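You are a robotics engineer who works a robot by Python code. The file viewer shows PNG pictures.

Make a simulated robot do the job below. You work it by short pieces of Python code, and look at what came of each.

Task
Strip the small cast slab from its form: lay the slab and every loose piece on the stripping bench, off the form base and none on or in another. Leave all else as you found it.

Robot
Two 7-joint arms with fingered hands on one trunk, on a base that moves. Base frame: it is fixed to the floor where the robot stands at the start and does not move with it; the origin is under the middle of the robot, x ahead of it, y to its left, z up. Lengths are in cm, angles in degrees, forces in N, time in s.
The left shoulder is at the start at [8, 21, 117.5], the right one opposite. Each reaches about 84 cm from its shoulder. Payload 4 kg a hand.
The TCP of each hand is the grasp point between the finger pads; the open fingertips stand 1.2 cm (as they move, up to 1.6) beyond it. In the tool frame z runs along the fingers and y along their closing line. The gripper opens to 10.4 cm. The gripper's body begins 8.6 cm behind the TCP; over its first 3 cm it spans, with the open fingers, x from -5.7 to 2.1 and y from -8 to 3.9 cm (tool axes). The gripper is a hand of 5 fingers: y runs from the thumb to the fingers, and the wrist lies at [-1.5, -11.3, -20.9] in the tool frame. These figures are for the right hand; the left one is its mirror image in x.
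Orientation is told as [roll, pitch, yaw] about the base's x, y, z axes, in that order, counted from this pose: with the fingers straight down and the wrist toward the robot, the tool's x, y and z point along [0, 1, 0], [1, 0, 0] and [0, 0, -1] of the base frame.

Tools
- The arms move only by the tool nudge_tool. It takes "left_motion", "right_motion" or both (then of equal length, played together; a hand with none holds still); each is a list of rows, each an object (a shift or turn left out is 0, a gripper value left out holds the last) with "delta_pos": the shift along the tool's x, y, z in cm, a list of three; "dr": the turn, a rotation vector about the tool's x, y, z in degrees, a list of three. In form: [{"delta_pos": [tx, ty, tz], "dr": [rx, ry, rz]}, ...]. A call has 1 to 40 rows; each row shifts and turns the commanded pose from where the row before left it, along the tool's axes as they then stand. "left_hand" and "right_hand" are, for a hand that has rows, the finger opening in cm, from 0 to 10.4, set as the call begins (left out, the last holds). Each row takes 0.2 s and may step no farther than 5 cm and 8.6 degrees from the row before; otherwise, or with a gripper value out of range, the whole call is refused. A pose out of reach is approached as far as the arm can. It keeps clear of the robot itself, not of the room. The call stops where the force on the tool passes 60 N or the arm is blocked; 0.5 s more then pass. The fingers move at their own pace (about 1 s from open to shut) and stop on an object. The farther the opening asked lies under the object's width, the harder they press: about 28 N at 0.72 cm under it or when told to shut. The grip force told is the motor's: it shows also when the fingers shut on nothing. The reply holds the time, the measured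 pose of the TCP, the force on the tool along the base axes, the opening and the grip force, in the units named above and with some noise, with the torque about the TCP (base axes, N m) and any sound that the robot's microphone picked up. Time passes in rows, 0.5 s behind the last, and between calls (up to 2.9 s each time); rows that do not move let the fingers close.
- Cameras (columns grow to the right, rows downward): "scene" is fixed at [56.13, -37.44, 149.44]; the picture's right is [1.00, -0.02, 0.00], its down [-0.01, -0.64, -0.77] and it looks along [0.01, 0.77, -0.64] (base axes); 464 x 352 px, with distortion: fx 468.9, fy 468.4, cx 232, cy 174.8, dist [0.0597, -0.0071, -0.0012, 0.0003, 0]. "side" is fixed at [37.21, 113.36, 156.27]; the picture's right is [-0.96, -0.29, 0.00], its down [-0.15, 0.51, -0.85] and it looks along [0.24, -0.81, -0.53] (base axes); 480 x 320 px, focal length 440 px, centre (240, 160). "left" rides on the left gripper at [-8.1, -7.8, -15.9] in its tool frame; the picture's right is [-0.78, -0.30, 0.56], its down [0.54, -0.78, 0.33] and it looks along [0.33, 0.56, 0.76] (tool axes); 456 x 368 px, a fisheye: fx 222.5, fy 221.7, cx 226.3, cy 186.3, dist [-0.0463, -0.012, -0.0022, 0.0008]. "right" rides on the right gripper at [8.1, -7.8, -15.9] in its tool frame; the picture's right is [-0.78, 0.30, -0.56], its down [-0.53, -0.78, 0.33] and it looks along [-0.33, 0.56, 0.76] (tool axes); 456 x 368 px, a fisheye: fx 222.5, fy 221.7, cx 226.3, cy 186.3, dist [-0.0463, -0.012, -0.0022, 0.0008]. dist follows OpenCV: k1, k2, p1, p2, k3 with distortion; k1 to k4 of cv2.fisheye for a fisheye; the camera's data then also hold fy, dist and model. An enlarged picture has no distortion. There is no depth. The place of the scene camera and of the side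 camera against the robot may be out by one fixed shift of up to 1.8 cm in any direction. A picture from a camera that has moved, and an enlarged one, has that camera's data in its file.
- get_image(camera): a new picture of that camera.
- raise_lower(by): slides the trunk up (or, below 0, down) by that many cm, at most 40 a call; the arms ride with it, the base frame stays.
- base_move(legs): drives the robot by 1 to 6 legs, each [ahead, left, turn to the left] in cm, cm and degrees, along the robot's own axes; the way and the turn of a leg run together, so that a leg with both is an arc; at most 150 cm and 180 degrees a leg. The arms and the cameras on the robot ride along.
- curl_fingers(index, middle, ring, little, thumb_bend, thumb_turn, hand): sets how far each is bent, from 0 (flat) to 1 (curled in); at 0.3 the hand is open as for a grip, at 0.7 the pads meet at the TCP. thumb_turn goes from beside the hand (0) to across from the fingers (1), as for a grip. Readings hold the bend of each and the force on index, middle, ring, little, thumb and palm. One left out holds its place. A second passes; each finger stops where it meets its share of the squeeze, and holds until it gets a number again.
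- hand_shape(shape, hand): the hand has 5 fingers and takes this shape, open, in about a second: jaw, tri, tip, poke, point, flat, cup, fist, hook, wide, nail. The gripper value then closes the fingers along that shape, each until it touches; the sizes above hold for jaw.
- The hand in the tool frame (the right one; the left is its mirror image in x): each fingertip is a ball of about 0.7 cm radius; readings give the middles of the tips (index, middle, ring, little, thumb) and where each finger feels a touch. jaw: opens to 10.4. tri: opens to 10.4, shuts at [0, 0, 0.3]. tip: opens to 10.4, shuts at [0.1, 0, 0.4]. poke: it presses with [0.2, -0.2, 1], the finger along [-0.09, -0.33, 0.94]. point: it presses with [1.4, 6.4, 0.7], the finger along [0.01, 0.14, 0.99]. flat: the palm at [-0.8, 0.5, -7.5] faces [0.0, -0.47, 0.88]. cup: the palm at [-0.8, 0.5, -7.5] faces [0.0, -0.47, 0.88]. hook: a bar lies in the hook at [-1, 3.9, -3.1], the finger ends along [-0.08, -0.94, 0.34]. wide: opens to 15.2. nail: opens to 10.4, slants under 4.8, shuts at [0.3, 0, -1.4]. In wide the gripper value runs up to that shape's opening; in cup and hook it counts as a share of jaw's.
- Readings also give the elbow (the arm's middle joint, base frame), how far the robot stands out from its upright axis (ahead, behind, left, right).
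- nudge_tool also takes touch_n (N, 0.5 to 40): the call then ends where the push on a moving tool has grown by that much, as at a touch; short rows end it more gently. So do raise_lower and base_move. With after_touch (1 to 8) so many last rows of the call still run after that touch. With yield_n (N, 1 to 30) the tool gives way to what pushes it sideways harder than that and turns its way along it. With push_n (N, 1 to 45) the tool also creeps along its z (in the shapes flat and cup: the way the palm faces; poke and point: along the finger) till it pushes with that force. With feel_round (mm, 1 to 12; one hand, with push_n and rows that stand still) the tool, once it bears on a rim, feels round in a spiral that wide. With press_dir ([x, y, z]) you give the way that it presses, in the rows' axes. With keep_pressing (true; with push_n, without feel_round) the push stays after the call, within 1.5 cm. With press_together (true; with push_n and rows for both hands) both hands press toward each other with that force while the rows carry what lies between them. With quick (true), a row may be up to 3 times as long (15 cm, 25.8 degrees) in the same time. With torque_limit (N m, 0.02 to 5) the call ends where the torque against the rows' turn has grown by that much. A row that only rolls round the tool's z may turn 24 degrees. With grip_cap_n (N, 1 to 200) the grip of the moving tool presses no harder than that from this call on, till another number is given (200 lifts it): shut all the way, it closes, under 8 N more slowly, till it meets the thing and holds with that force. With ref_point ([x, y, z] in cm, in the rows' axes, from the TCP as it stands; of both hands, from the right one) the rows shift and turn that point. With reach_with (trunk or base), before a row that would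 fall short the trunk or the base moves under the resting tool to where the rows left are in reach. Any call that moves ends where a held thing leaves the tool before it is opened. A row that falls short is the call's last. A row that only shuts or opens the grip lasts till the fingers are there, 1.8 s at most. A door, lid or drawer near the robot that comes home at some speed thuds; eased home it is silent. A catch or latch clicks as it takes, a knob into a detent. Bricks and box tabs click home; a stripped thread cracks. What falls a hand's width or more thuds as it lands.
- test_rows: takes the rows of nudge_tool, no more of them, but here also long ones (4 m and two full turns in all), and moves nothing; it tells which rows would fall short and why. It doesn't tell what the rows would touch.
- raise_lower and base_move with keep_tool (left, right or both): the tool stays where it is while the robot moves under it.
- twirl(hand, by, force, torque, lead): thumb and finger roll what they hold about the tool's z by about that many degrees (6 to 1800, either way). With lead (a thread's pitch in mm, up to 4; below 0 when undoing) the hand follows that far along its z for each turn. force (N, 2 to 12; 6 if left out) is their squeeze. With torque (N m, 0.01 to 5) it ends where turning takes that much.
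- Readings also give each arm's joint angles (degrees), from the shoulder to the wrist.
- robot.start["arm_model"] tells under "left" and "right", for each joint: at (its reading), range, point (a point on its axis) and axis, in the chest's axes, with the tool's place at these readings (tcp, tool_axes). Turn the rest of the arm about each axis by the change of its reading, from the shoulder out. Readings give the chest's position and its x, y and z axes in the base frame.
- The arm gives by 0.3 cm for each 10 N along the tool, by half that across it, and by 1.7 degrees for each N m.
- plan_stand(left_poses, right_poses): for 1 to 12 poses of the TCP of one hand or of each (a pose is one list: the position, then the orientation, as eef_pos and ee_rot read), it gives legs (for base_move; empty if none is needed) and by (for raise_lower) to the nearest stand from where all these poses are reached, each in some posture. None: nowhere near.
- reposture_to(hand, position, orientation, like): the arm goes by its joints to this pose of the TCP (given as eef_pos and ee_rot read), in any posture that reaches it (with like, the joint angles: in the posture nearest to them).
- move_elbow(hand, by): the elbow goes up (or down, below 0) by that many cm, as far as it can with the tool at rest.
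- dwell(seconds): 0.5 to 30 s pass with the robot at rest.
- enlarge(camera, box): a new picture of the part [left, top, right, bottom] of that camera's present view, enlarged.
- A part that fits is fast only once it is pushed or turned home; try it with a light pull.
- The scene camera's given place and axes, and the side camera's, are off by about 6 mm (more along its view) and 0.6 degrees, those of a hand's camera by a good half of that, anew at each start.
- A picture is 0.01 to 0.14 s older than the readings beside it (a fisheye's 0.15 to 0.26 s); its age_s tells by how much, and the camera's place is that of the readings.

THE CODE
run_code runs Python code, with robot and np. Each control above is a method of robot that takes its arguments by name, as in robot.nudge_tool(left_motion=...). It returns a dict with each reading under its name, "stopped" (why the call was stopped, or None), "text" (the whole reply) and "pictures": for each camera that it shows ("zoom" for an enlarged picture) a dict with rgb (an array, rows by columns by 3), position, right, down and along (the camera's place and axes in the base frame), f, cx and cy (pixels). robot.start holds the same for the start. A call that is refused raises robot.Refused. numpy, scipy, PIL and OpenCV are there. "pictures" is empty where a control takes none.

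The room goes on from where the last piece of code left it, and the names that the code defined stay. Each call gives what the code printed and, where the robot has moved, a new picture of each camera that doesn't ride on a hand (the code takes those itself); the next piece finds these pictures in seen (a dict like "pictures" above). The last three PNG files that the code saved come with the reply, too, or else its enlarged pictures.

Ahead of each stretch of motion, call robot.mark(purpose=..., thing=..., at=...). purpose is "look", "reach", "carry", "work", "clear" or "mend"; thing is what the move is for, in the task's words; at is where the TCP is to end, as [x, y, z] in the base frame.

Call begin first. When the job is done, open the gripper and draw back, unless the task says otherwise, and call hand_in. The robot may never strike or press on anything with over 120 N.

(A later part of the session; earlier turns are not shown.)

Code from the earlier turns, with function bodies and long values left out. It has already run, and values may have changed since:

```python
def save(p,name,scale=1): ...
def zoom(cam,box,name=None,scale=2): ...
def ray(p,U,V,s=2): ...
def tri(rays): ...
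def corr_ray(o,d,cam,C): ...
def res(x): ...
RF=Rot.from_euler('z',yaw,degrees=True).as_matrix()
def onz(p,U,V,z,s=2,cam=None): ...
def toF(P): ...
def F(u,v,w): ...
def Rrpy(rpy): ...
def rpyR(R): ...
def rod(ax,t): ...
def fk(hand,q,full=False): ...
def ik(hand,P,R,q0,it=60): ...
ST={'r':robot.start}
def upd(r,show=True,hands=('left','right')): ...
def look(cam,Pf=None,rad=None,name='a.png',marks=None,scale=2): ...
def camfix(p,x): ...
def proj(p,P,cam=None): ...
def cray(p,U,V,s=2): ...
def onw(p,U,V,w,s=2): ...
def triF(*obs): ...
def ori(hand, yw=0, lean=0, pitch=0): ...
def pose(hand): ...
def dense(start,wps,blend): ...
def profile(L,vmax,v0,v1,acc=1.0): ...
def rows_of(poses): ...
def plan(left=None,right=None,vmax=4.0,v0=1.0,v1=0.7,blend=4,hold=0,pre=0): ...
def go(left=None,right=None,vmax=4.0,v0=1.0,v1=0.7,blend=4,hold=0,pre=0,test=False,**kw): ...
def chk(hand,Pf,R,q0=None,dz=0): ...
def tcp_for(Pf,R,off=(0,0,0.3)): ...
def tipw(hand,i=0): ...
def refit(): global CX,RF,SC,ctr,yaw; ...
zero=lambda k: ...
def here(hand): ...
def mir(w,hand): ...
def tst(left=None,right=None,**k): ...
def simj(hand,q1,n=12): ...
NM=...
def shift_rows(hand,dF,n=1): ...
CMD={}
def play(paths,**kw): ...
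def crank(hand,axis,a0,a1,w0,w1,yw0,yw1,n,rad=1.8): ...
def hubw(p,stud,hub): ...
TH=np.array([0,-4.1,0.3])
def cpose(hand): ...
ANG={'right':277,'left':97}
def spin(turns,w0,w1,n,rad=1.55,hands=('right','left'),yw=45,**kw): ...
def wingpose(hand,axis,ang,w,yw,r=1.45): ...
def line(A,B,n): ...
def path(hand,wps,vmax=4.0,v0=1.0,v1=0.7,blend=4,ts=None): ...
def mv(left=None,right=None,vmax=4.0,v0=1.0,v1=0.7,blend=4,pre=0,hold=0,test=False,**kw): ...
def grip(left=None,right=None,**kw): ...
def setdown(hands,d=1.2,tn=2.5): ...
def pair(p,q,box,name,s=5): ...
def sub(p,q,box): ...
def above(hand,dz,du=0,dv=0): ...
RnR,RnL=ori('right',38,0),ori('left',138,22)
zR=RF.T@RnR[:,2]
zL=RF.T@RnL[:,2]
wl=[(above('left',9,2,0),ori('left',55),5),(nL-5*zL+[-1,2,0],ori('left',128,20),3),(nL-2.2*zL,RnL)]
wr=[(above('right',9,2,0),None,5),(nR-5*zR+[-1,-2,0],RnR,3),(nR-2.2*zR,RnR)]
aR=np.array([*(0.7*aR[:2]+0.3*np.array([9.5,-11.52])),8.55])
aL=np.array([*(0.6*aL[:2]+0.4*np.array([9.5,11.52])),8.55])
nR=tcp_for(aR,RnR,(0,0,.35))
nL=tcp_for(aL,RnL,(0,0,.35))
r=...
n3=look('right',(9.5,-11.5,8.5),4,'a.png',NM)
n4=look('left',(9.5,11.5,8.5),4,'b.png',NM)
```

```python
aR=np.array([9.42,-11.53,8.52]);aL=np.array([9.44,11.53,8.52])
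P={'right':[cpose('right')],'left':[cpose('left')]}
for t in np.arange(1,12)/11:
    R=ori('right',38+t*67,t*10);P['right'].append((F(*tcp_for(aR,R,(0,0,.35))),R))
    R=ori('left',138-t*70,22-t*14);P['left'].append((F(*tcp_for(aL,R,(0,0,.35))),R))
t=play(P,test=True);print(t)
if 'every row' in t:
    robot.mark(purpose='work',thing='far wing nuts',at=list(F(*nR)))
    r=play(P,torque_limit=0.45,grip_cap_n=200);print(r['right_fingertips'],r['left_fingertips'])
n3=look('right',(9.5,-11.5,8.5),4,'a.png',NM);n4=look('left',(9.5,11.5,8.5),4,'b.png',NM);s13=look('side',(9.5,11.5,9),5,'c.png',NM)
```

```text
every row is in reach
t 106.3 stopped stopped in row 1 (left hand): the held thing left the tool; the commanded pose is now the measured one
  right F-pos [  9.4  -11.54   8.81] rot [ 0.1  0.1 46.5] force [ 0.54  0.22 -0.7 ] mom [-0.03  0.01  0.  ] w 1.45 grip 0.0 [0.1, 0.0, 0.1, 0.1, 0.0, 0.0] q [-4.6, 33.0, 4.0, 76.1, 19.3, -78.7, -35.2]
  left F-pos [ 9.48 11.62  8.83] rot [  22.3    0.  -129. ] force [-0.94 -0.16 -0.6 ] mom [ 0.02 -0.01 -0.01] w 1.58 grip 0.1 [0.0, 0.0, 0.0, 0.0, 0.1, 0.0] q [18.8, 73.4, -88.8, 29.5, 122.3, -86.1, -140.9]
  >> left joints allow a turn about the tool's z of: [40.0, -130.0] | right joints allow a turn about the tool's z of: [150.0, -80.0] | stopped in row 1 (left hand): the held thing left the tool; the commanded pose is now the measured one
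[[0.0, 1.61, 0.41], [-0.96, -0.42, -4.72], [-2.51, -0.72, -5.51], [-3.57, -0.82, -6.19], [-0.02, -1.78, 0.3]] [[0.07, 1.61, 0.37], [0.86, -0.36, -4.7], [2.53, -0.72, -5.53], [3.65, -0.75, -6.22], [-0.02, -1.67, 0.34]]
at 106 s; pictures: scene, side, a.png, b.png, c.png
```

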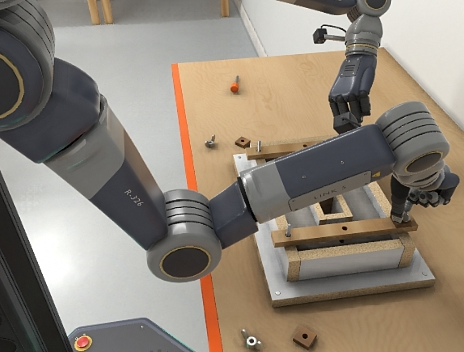

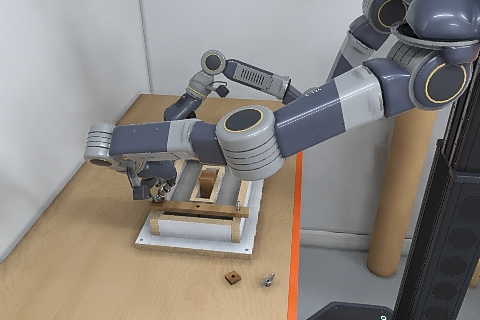

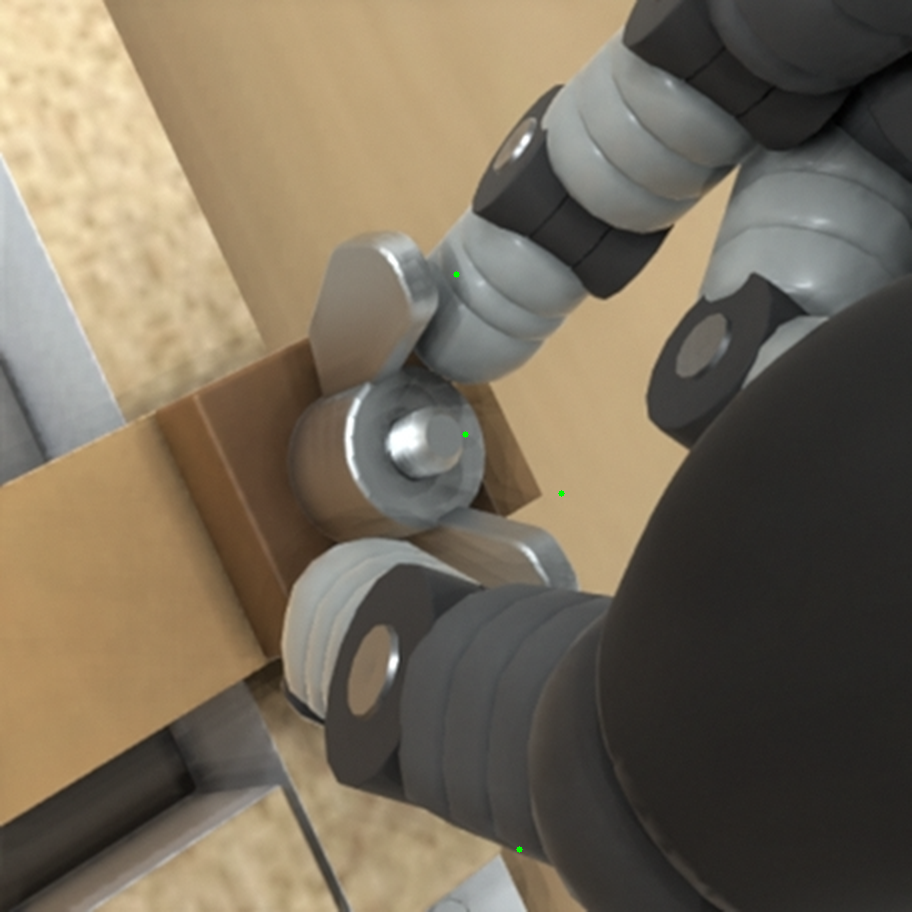

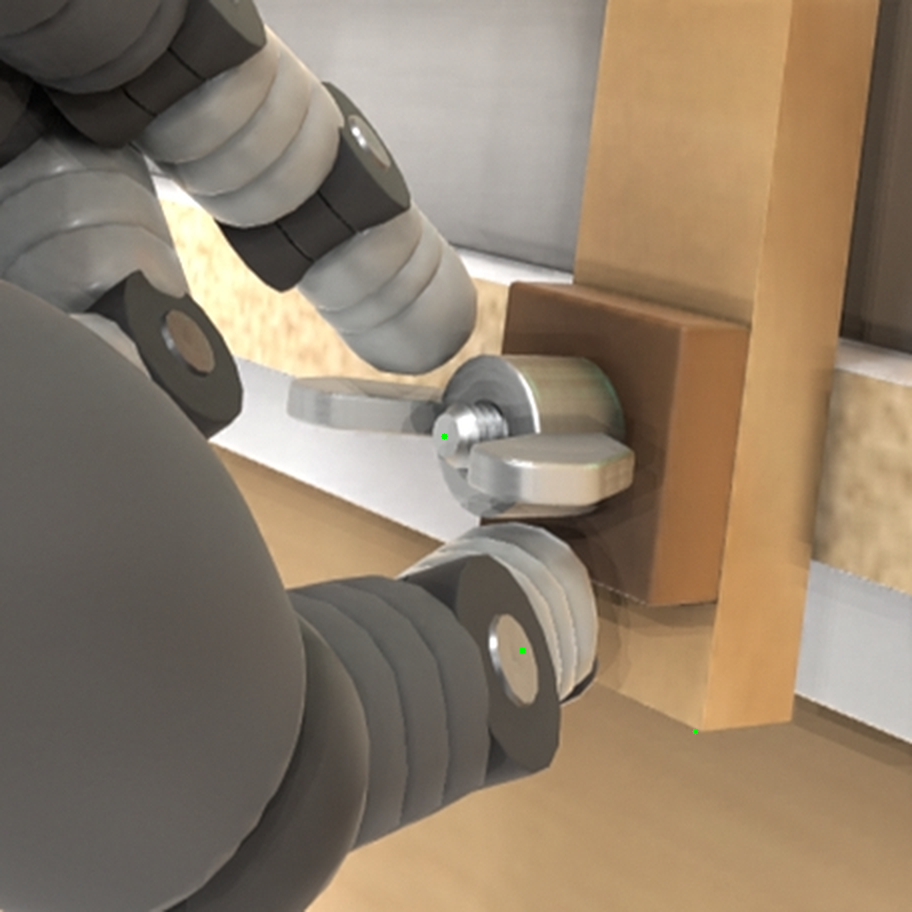

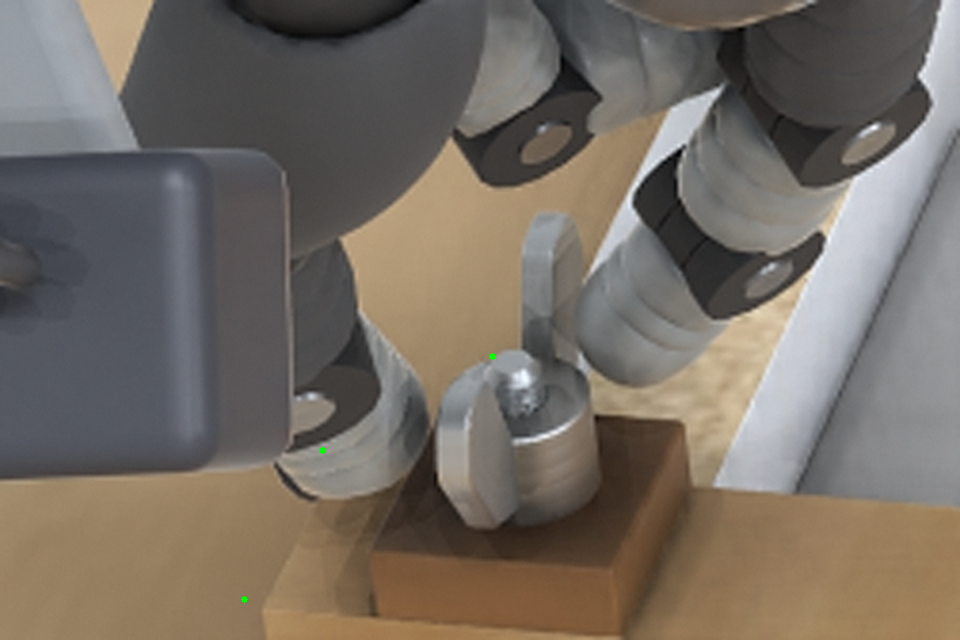

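```python
P={'right':[cpose('right')]*2,'left':[cpose('left')]*2}
for t in np.arange(1,12)/11:
    R=ori('right',38+t*67,t*10);P['right'].append((F(*tcp_for(aR,R,(0,0,.35))),R))
    R=ori('left',138-t*70,22-t*14);P['left'].append((F(*tcp_for(aL,R,(0,0,.35))),R))
r=play(P,torque_limit=0.45,left_hand=1.7,right_hand=1.7);print(r['right_fingertips'],r['left_fingertips'])
n3=look('right',(9.5,-11.5,8.5),4,'a.png',NM);n4=look('left',(9.5,11.5,8.5),4,'b.png',NM);s13=look('side',(9.5,11.5,9),5,'c.png',NM)
```

```text
t 109.2 stopped None
  right F-pos [  9.26 -11.47   9.02] rot [-10.1  -0.2 113.8] force [0.61 2.64 0.2 ] mom [-0.01 -0.02 -0.05] w 1.56 grip 2.1 [3.8, 0.1, 0.0, 0.1, 2.5, 0.1] q [3.9, 49.9, -4.1, 48.1, 41.9, -97.4, -103.6]
  left F-pos [ 9.36 11.75  9.01] rot [  7.9   0.  -59.3] force [ 0.01 -1.22 -0.6 ] mom [-0.04 -0.   -0.07] w 1.67 grip 0.1 [3.6, 0.0, 0.0, 0.0, 2.8, 0.0] q [35.7, 78.8, -105.7, 68.4, 107.6, -38.0, -49.8]
  >> left joints allow a turn about the tool's z of: [70.0, -10.0] | right joints allow a turn about the tool's z of: [260.0, -60.0]
[[-0.02, 1.44, 0.36], [-0.93, -0.34, -5.5], [-2.52, -0.77, -6.31], [-3.61, -0.74, -6.93], [0.21, -0.83, 0.14]] [[0.07, 1.61, 0.37], [0.86, -0.36, -4.7], [2.53, -0.72, -5.53], [3.65, -0.75, -6.22], [-0.15, -1.64, 0.24]]
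at 109 s; pictures: scene, side, a.png, b.png, c.png
```

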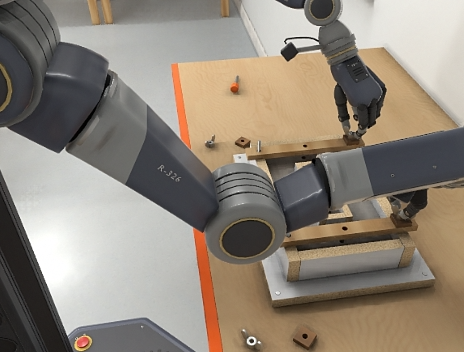

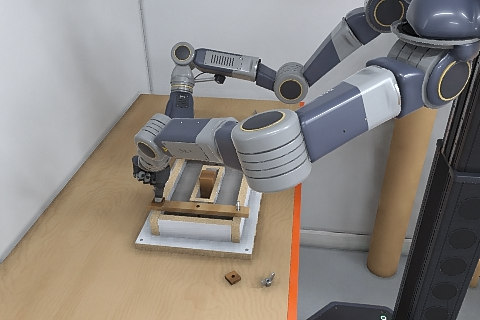

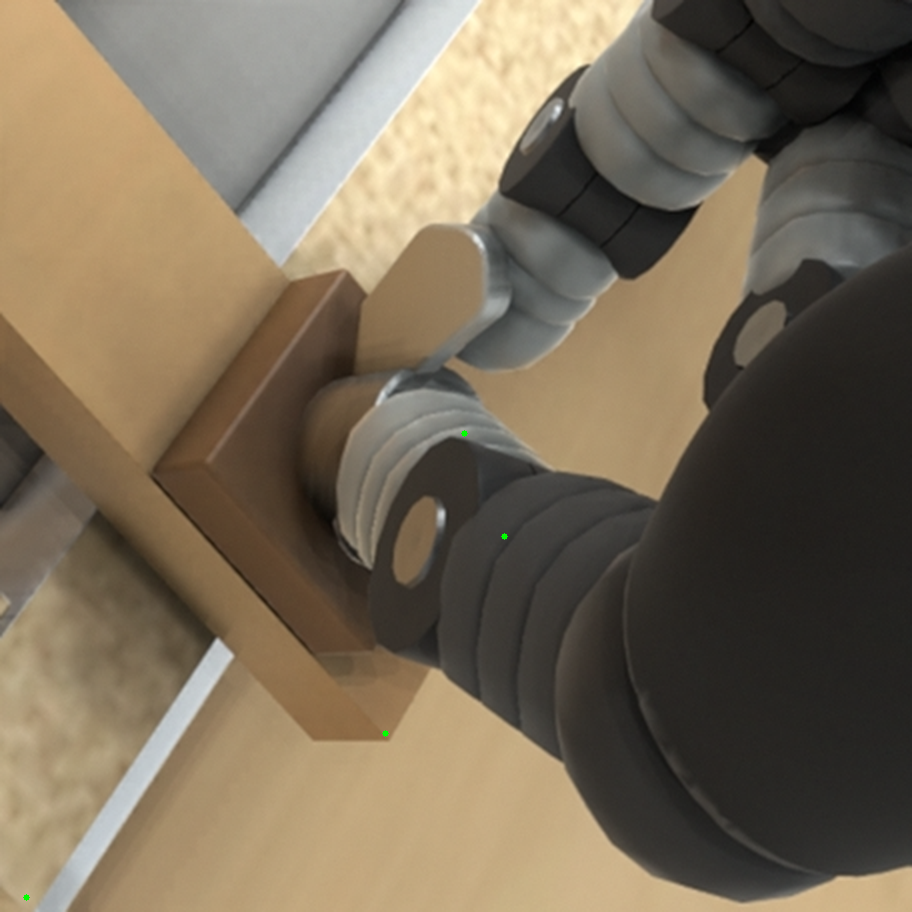

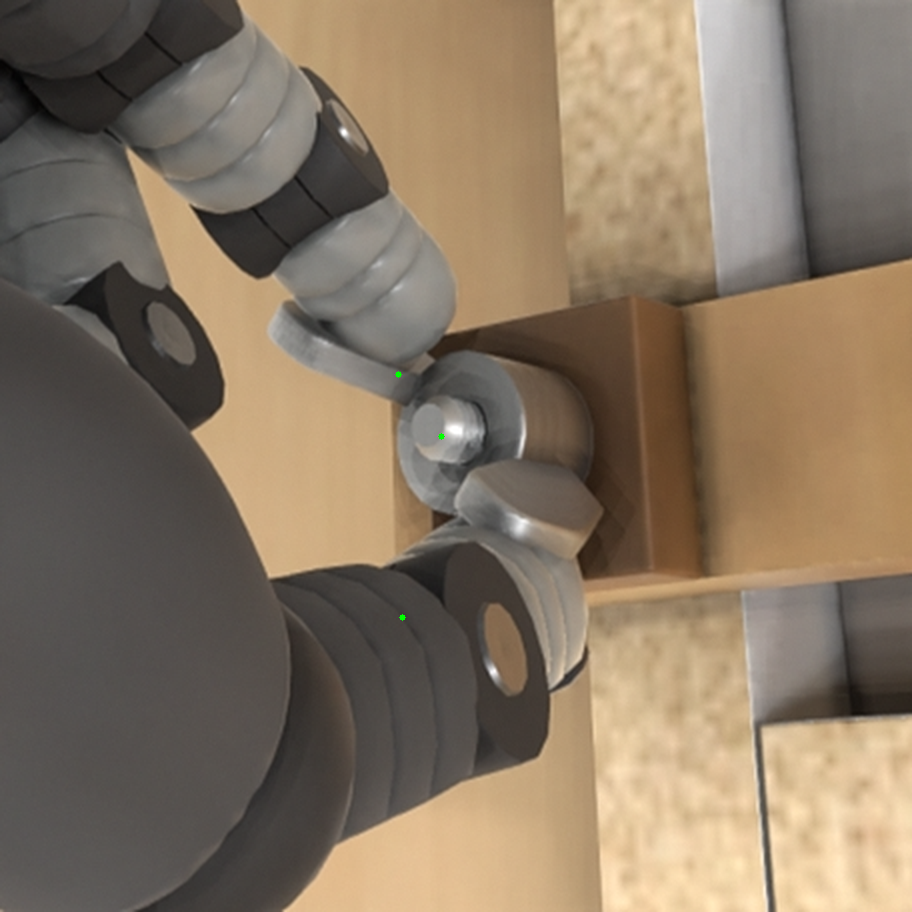

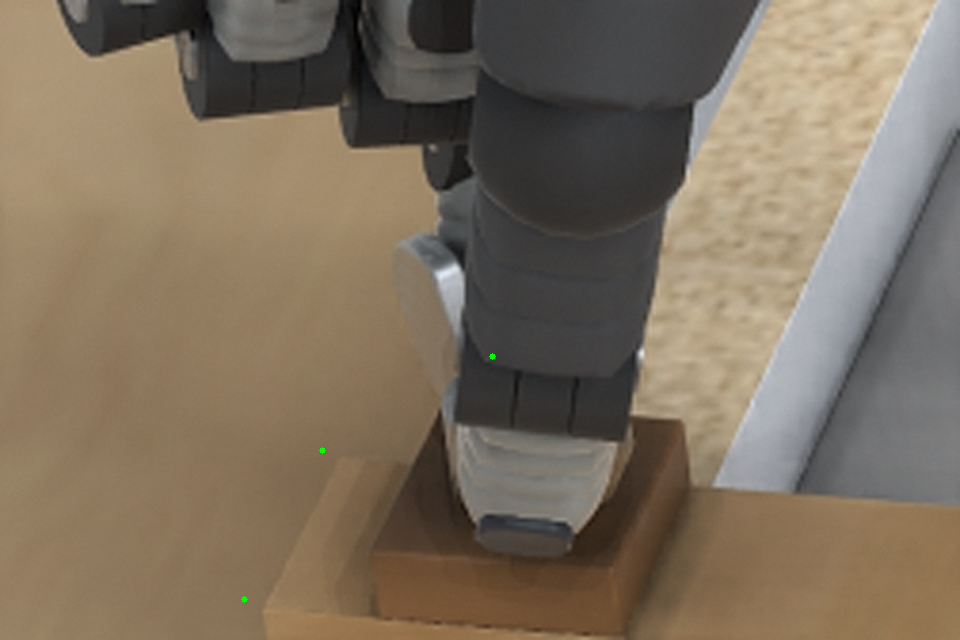

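```python
AX={'right':(9.45,-11.53),'left':(9.42,11.52)}
def crank2(hand,axis,a0,a1,w0,w1,o0,o1,n,rad=1.55,nturn=None):
    out=[];nturn=nturn or n
    for k in range(1,n+1):
        t=k/n;s=min(1,k/nturn);a_=np.radians(a0+t*(a1-a0));R=ori(hand,*(np.array(o0)+s*(np.array(o1)-np.array(o0))))
        out.append((F(axis[0]+rad*np.cos(a_),axis[1]+rad*np.sin(a_),w0+t*(w1-w0))-R@TH,R))
    return out
P={}
for hd,a0,o0 in(('right',283,(105,10)),('left',110,(68,8))):
    P[hd]=[cpose(hd)]+crank2(hd,AX[hd],a0,a0,8.45,8.45,o0,o0,1)*3+crank2(hd,AX[hd],a0,a0+990,8.35,8.6,o0,(45,0),36,nturn=20);ANG[hd]=a0+990
t=play(P,test=True);print(t)
def report():
    r=ST['r']
    for hd in('right','left'):
        T=toF(tipw(hd,4));d_=T[:2]-AX[hd];print(hd,'thumb r,ang,w',np.linalg.norm(d_).round(2),np.degrees(np.arctan2(d_[1],d_[0])).round()%360,T[2].round(2),'aim',ANG[hd]%360,r[hd+'_fingertips'][4])
if 'every row' in t:
    r=play(P,left_hand=6.5,right_hand=6.5);report()
    n3=look('right',(9.5,11.5,8),3.5,'a.png',NM);n4=look('left',(9.5,-11.5,8),3.5,'b.png',NM);s13=look('side',(9.5,11.5,8),5,'c.png')
```

```text
every row is in reach
t 117.5 stopped None
  right F-pos [10.77 -9.11  8.98] rot [-0.2  0.  53.7] force [-0.91  1.96 -1.1 ] mom [ 0.02 -0.01 -0.05] w 6.51 grip 0.1 [0.0, 0.0, 0.1, 0.0, 1.7, 0.0] q [-5.1, 37.6, 1.7, 68.3, 22.7, -77.2, -40.5]
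  left F-pos [13.54  8.61  9.19] rot [ -0.4   0.2 -35.8] force [-6.75 -3.72  5.5 ] mom [0.08 0.28 0.36] w 6.95 grip 0.1 [0.1, 0.0, 0.0, 0.0, 11.7, 0.0] q [25.3, 81.9, -109.8, 59.0, 105.3, -33.1, -18.3]
  >> left joints allow a turn about the tool's z of: [50.0, 0.0] | right joints allow a turn about the tool's z of: [140.0, -70.0]
right thumb r,ang,w 1.94 190.0 8.66 aim 193 [0.33, -4.23, 0.32]
left thumb r,ang,w 0.62 260.0 9.11 aim 20 [-1.32, -4.63, 0.11]
at 117 s; pictures: scene, side, a.png, b.png, c.png
```

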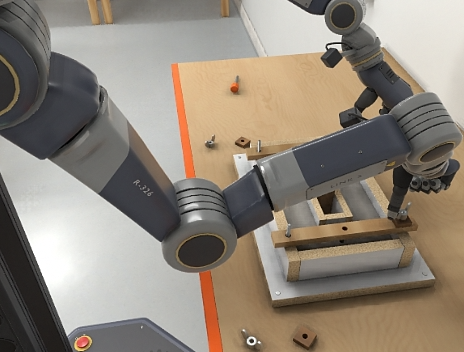

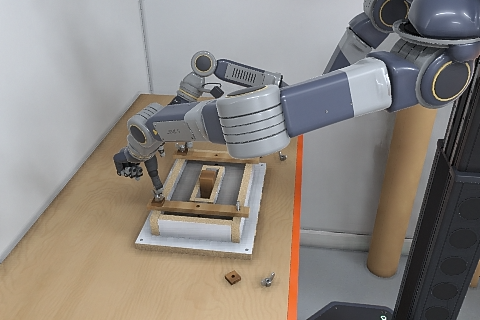

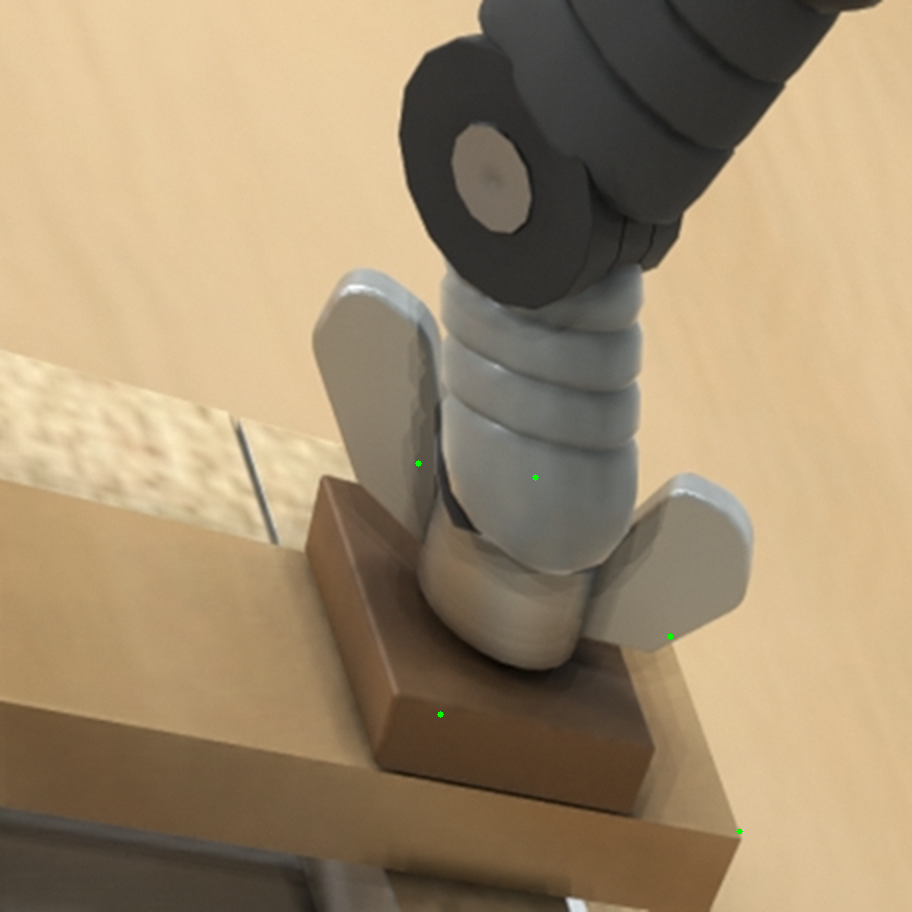

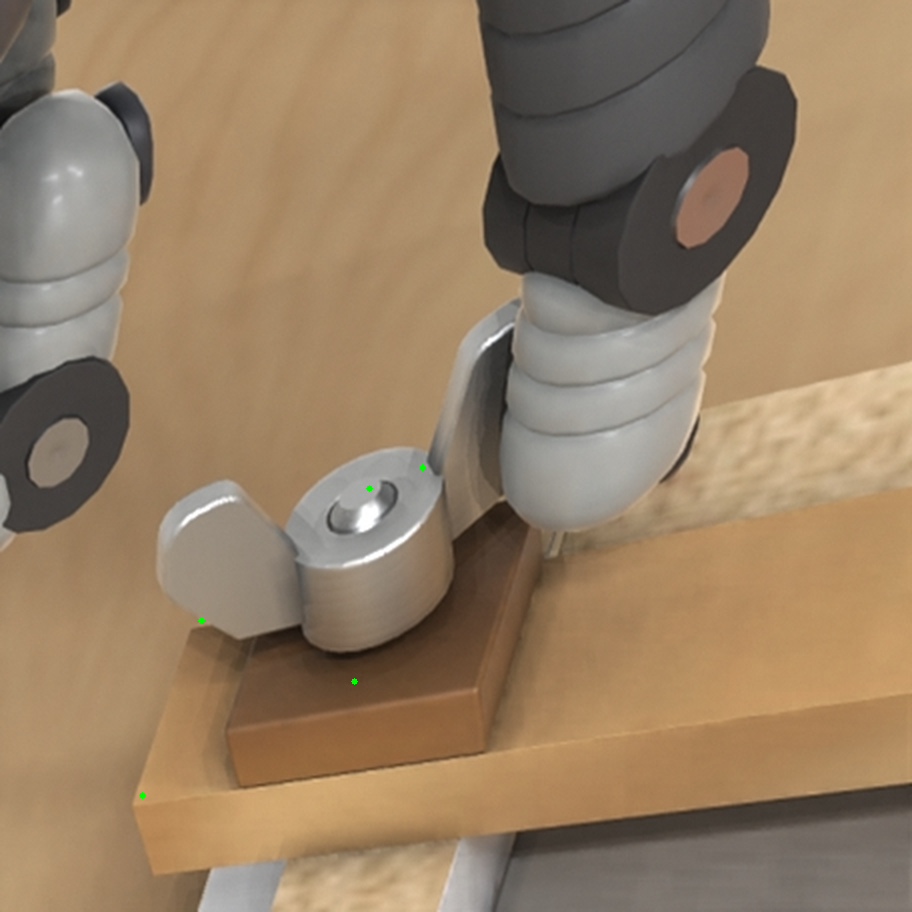

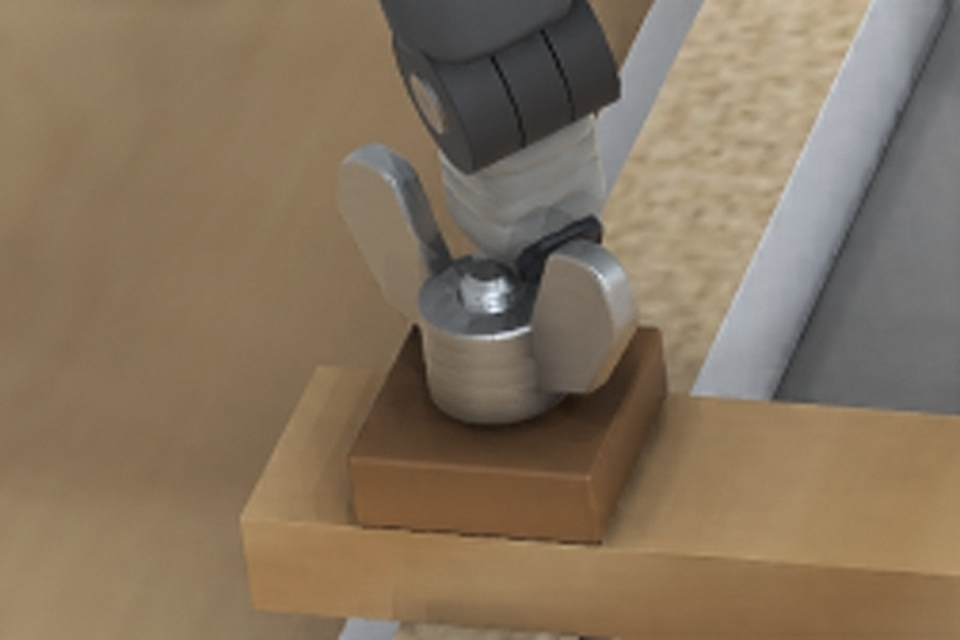

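```python
print(hubw(s13,(484,270),(478,296)),hubw(n4,(366,490),(364,506)))
A_=onw(s13,484,270,8.62);print([np.degrees(np.arctan2(*(onw(s13,*q,9.5)-A_)[[1,0]])) for q in((370,150),(585,248))])
c0=CMD['left'];o=(45,0)
pre=line(c0,crank2('left',AX['left'],262,262,8.85,8.85,o,o,1,1.8)[0],4)+line(crank2('left',AX['left'],262,262,8.85,8.85,o,o,1,1.8)[0],crank2('left',AX['left'],262,262,8.05,8.05,o,o,1,1.8)[0],3)
pl=[c0]+pre+crank2('left',AX['left'],262,262+465,8.05,8.15,o,o,19,1.7)
pr=[cpose('right')]+crank2('right',AX['right'],193,637,8.55,8.75,o,o,26,1.55)
ANG={'left':727,'right':637}
robot.mark(purpose='mend',thing='far wing nuts',at=[float(x) for x in pl[-1][0]])
P={'left':pl,'right':pr};t=play(P,test=True);print(t)
if 'every row' in t:
    r=play(P);report()
    n3=look('right',(9.5,11.5,8),3.5,'a.png',NM);n4=look('left',(9.5,-11.5,8),3.5,'b.png',NM);s13=look('side',(9.5,11.5,8),5,'c.png')
```

```text
(array([ 9.34, 11.58]), np.float64(8.31), np.float64(0.09)) (array([  9.52, -11.5 ]), np.float64(8.45), np.float64(0.04))
[np.float64(-27.921165519159565), np.float64(154.1553028096138)]
every row is in reach
t 123.9 stopped None
  left F-pos [14.13  8.5   8.54] rot [  0.   -0.1 -36.2] force [-0.   -3.95  0.4 ] mom [ 0.02 -0.03  0.05] w 6.73 grip 0.2 [0.0, 0.0, 0.0, 0.1, 2.8, 0.1] q [24.6, 81.8, -110.3, 57.8, 106.3, -32.3, -19.8]
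  right F-pos [ 12.38 -10.19   9.04] rot [ 0.1  0.2 53.7] force [0.05 0.3  0.4 ] mom [ 0.03 -0.03  0.02] w 6.56 grip 0.2 [0.0, 0.0, 0.0, 0.0, 0.1, 0.0] q [-4.2, 40.9, 3.1, 64.2, 22.9, -77.5, -42.8]
  >> left joints allow a turn about the tool's z of: [50.0, 0.0] | right joints allow a turn about the tool's z of: [140.0, -60.0]
right thumb r,ang,w 1.52 272.0 8.78 aim 277 [0.0, -4.05, 0.28]
left thumb r,ang,w 1.69 354.0 8.22 aim 7 [-0.14, -4.14, 0.32]
at 124 s; pictures: scene, side, a.png, b.png, c.png
```

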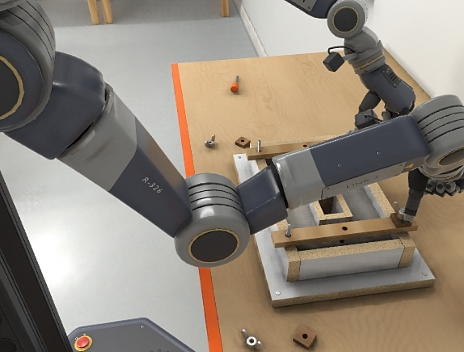

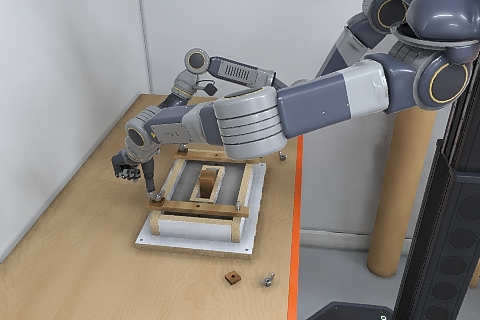

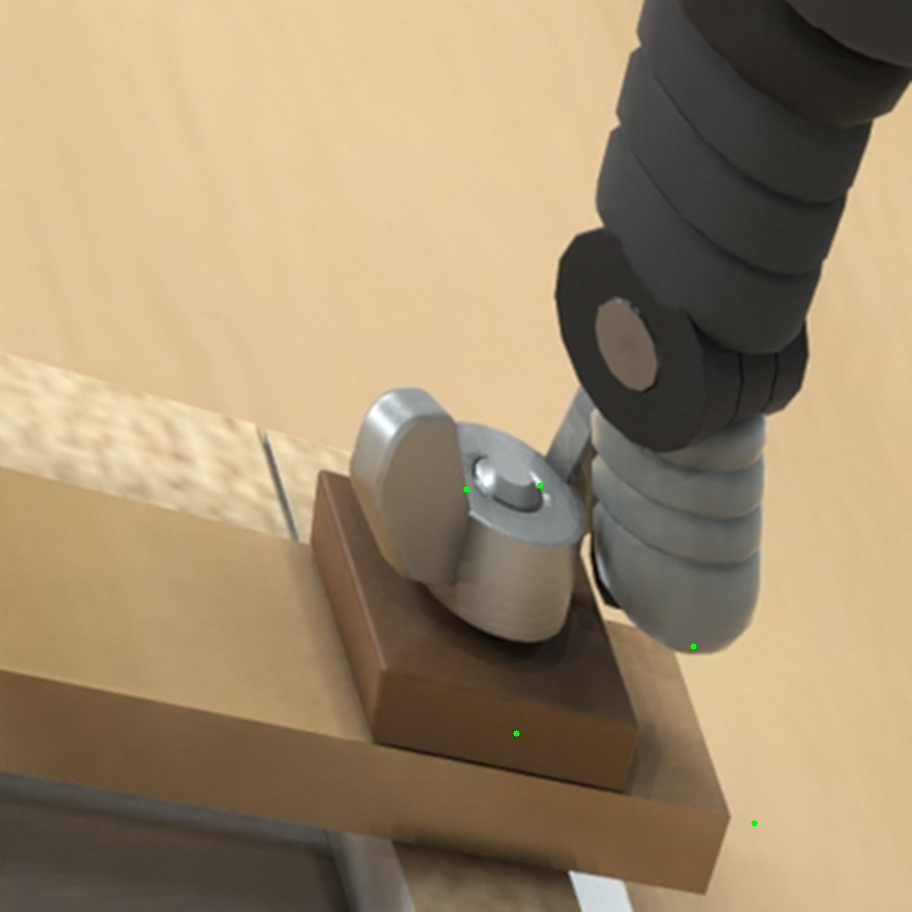

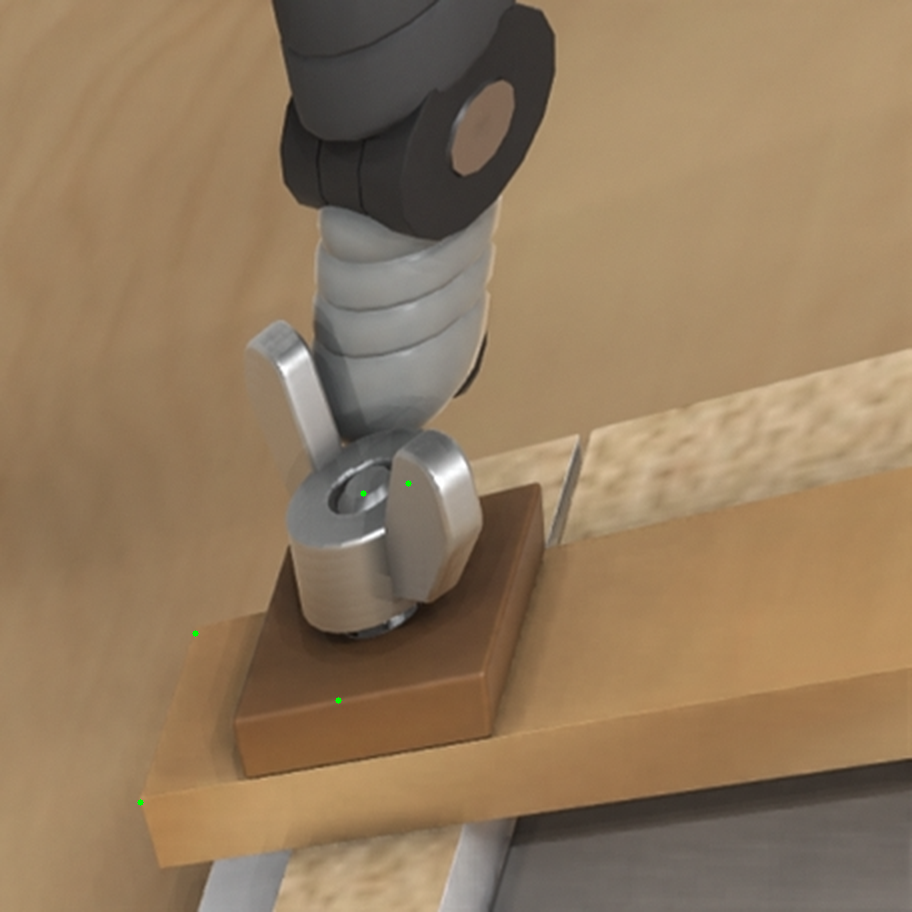

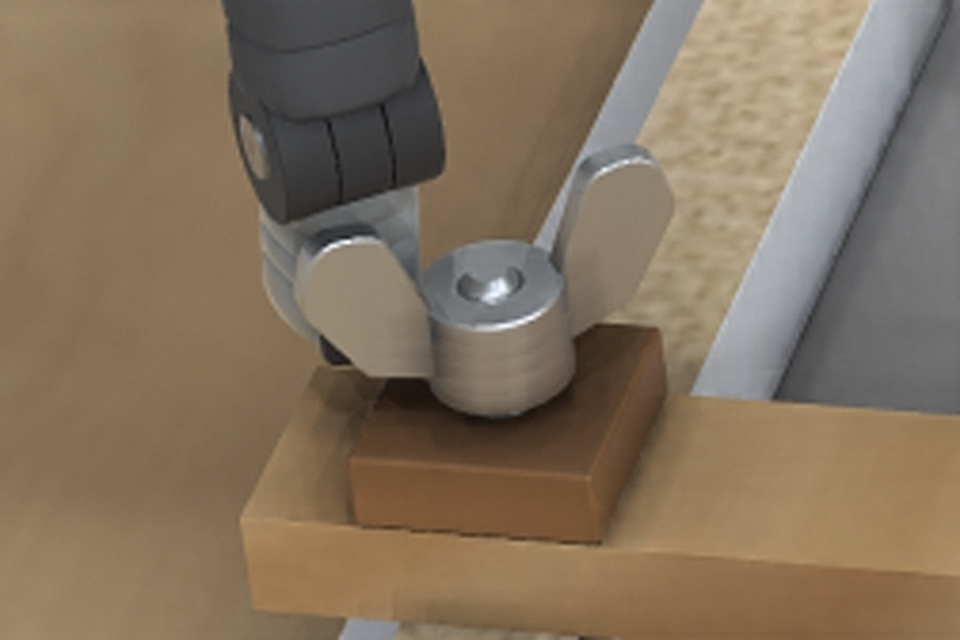

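```python
robot.mark(purpose='work',thing='far left wing nut',at=list(F(*above('left',0))))
pl=[cpose('left')]+crank2('left',AX['left'],7,547,8.25,8.6,o,o,20,1.62);ANG['left']=547
r=play({'left':pl});report()
n3=look('right',(9.5,11.5,8),3.5,'a.png',NM);s13=look('side',(9.5,11.5,8),5,'c.png')
```

```text
t 128.4 stopped None
  left F-pos [10.77  8.53  9.03] rot [  0.   -0.1 -36.3] force [-0.21 -0.07  0.2 ] mom [0.06 0.   0.  ] w 6.8 grip 0.0 [0.0, 0.0, 0.1, 0.0, 0.1, 0.0] q [28.5, 84.8, -115.0, 68.4, 101.0, -28.0, -10.3]
  >> left joints allow a turn about the tool's z of: [70.0, 0.0]
right thumb r,ang,w 1.48 272.0 8.73 aim 277 [0.0, -4.05, 0.28]
left thumb r,ang,w 1.61 185.0 8.7 aim 187 [-0.08, -4.11, 0.33]
at 128 s; pictures: scene, side, a.png, c.png
```

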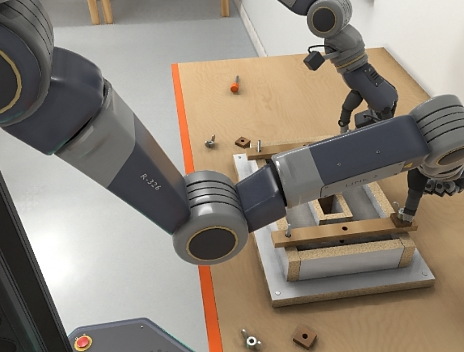

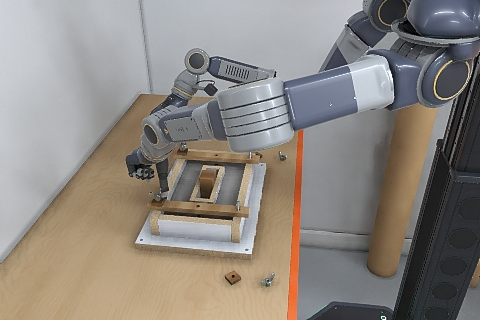

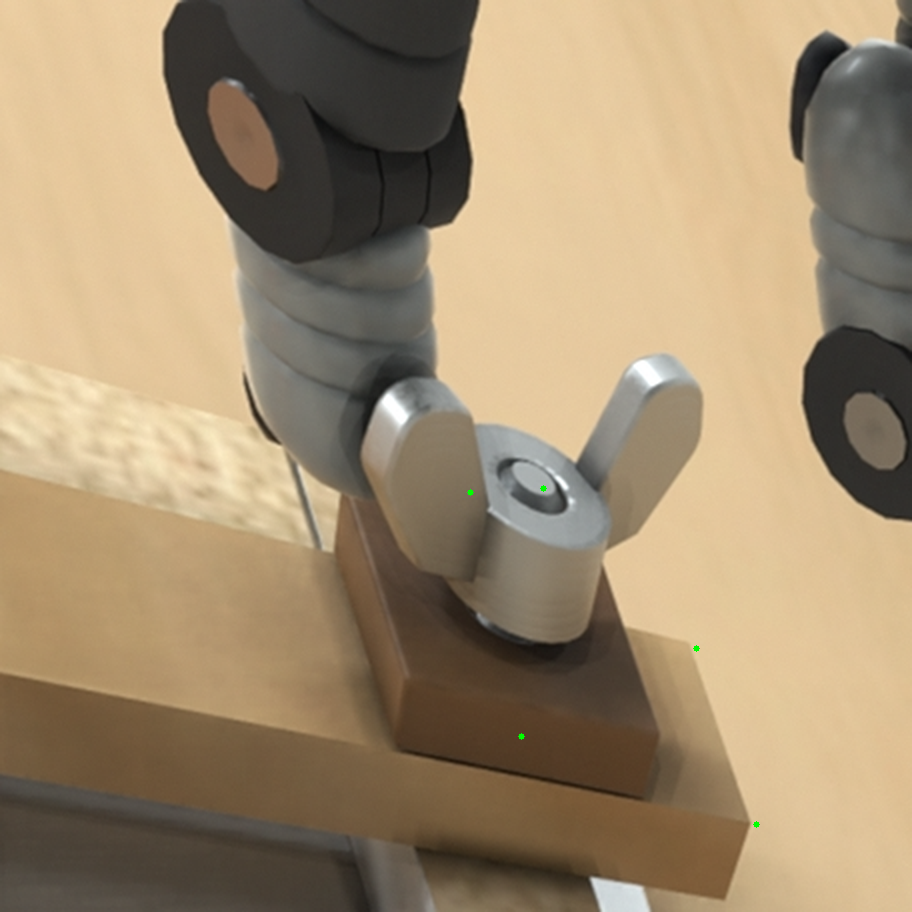

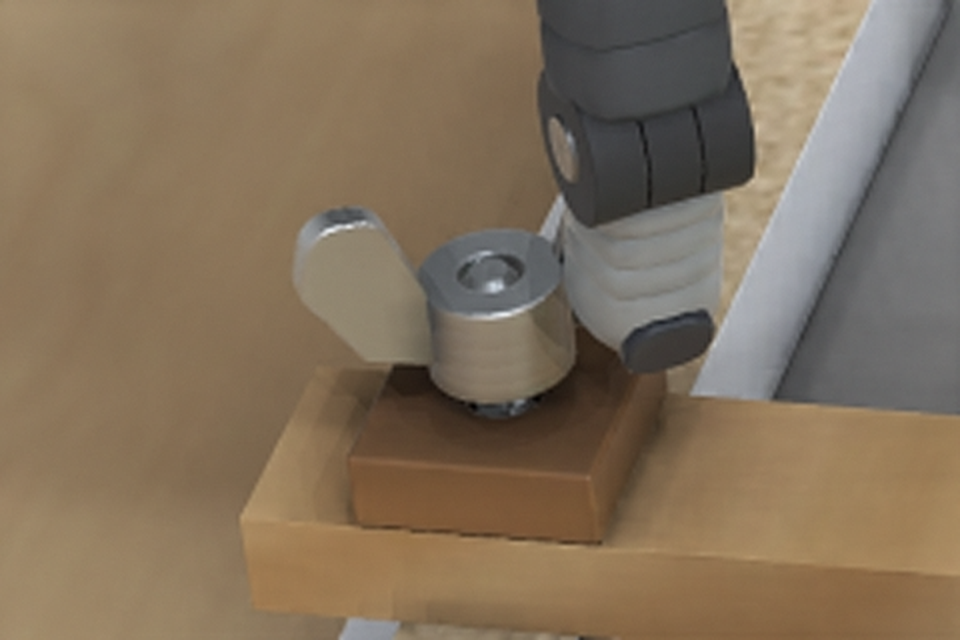

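```python
A_=onw(s13,489,270,8.62);print(np.degrees(np.arctan2(*(onw(s13,345,212,9.9)-A_)[[1,0]])))
A_=onw(n3,533,477,8.62);print(np.degrees(np.arctan2(*(onw(n3,660,358,9.9)-A_)[[1,0]])),np.degrees(np.arctan2(*(onw(n3,412,383,9.9)-A_)[[1,0]])))
tR=wingpose('right',AX['right'],312,9.0,43);tL=wingpose('left',AX['left'],214,9.0,55)
robot.mark(purpose='reach',thing='far wing nuts',at=[float(x) for x in tR[0]])
r=play({'right':[cpose('right')]+line(cpose('right'),tR,4),'left':[cpose('left')]+line(cpose('left'),tL,4)})
n3=look('right',(9.5,-11.5,8.5),4,'a.png',NM);n4=look('left',(9.5,11.5,8.5),4,'b.png',NM)
```

```text
39.863164275506286
22.430504369745506 -147.20649298531842
t 130.1 stopped None
  right F-pos [ 10.48 -12.41   9.53] rot [-0.1  0.2 51.9] force [ 0.65  0.3  -0.6 ] mom [0.   0.   0.01] w 6.59 grip 0.1 [0.0, 0.0, 0.1, 0.0, 0.1, 0.0] q [-2.3, 36.6, 3.9, 71.1, 22.7, -80.3, -42.6]
  left F-pos [ 8.07 10.95  9.4 ] rot [  0.   -0.1 -46.4] force [-0.78  0.22  0.7 ] mom [-0.02  0.   -0.01] w 6.8 grip 0.0 [0.1, 0.0, 0.0, 0.1, 0.0, 0.0] q [36.0, 81.2, -109.0, 71.6, 105.9, -34.9, -29.9]
  >> left joints allow a turn about the tool's z of: [70.0, -10.0] | right joints allow a turn about the tool's z of: [150.0, -70.0]
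at 130 s; pictures: scene, side, a.png, b.png
```

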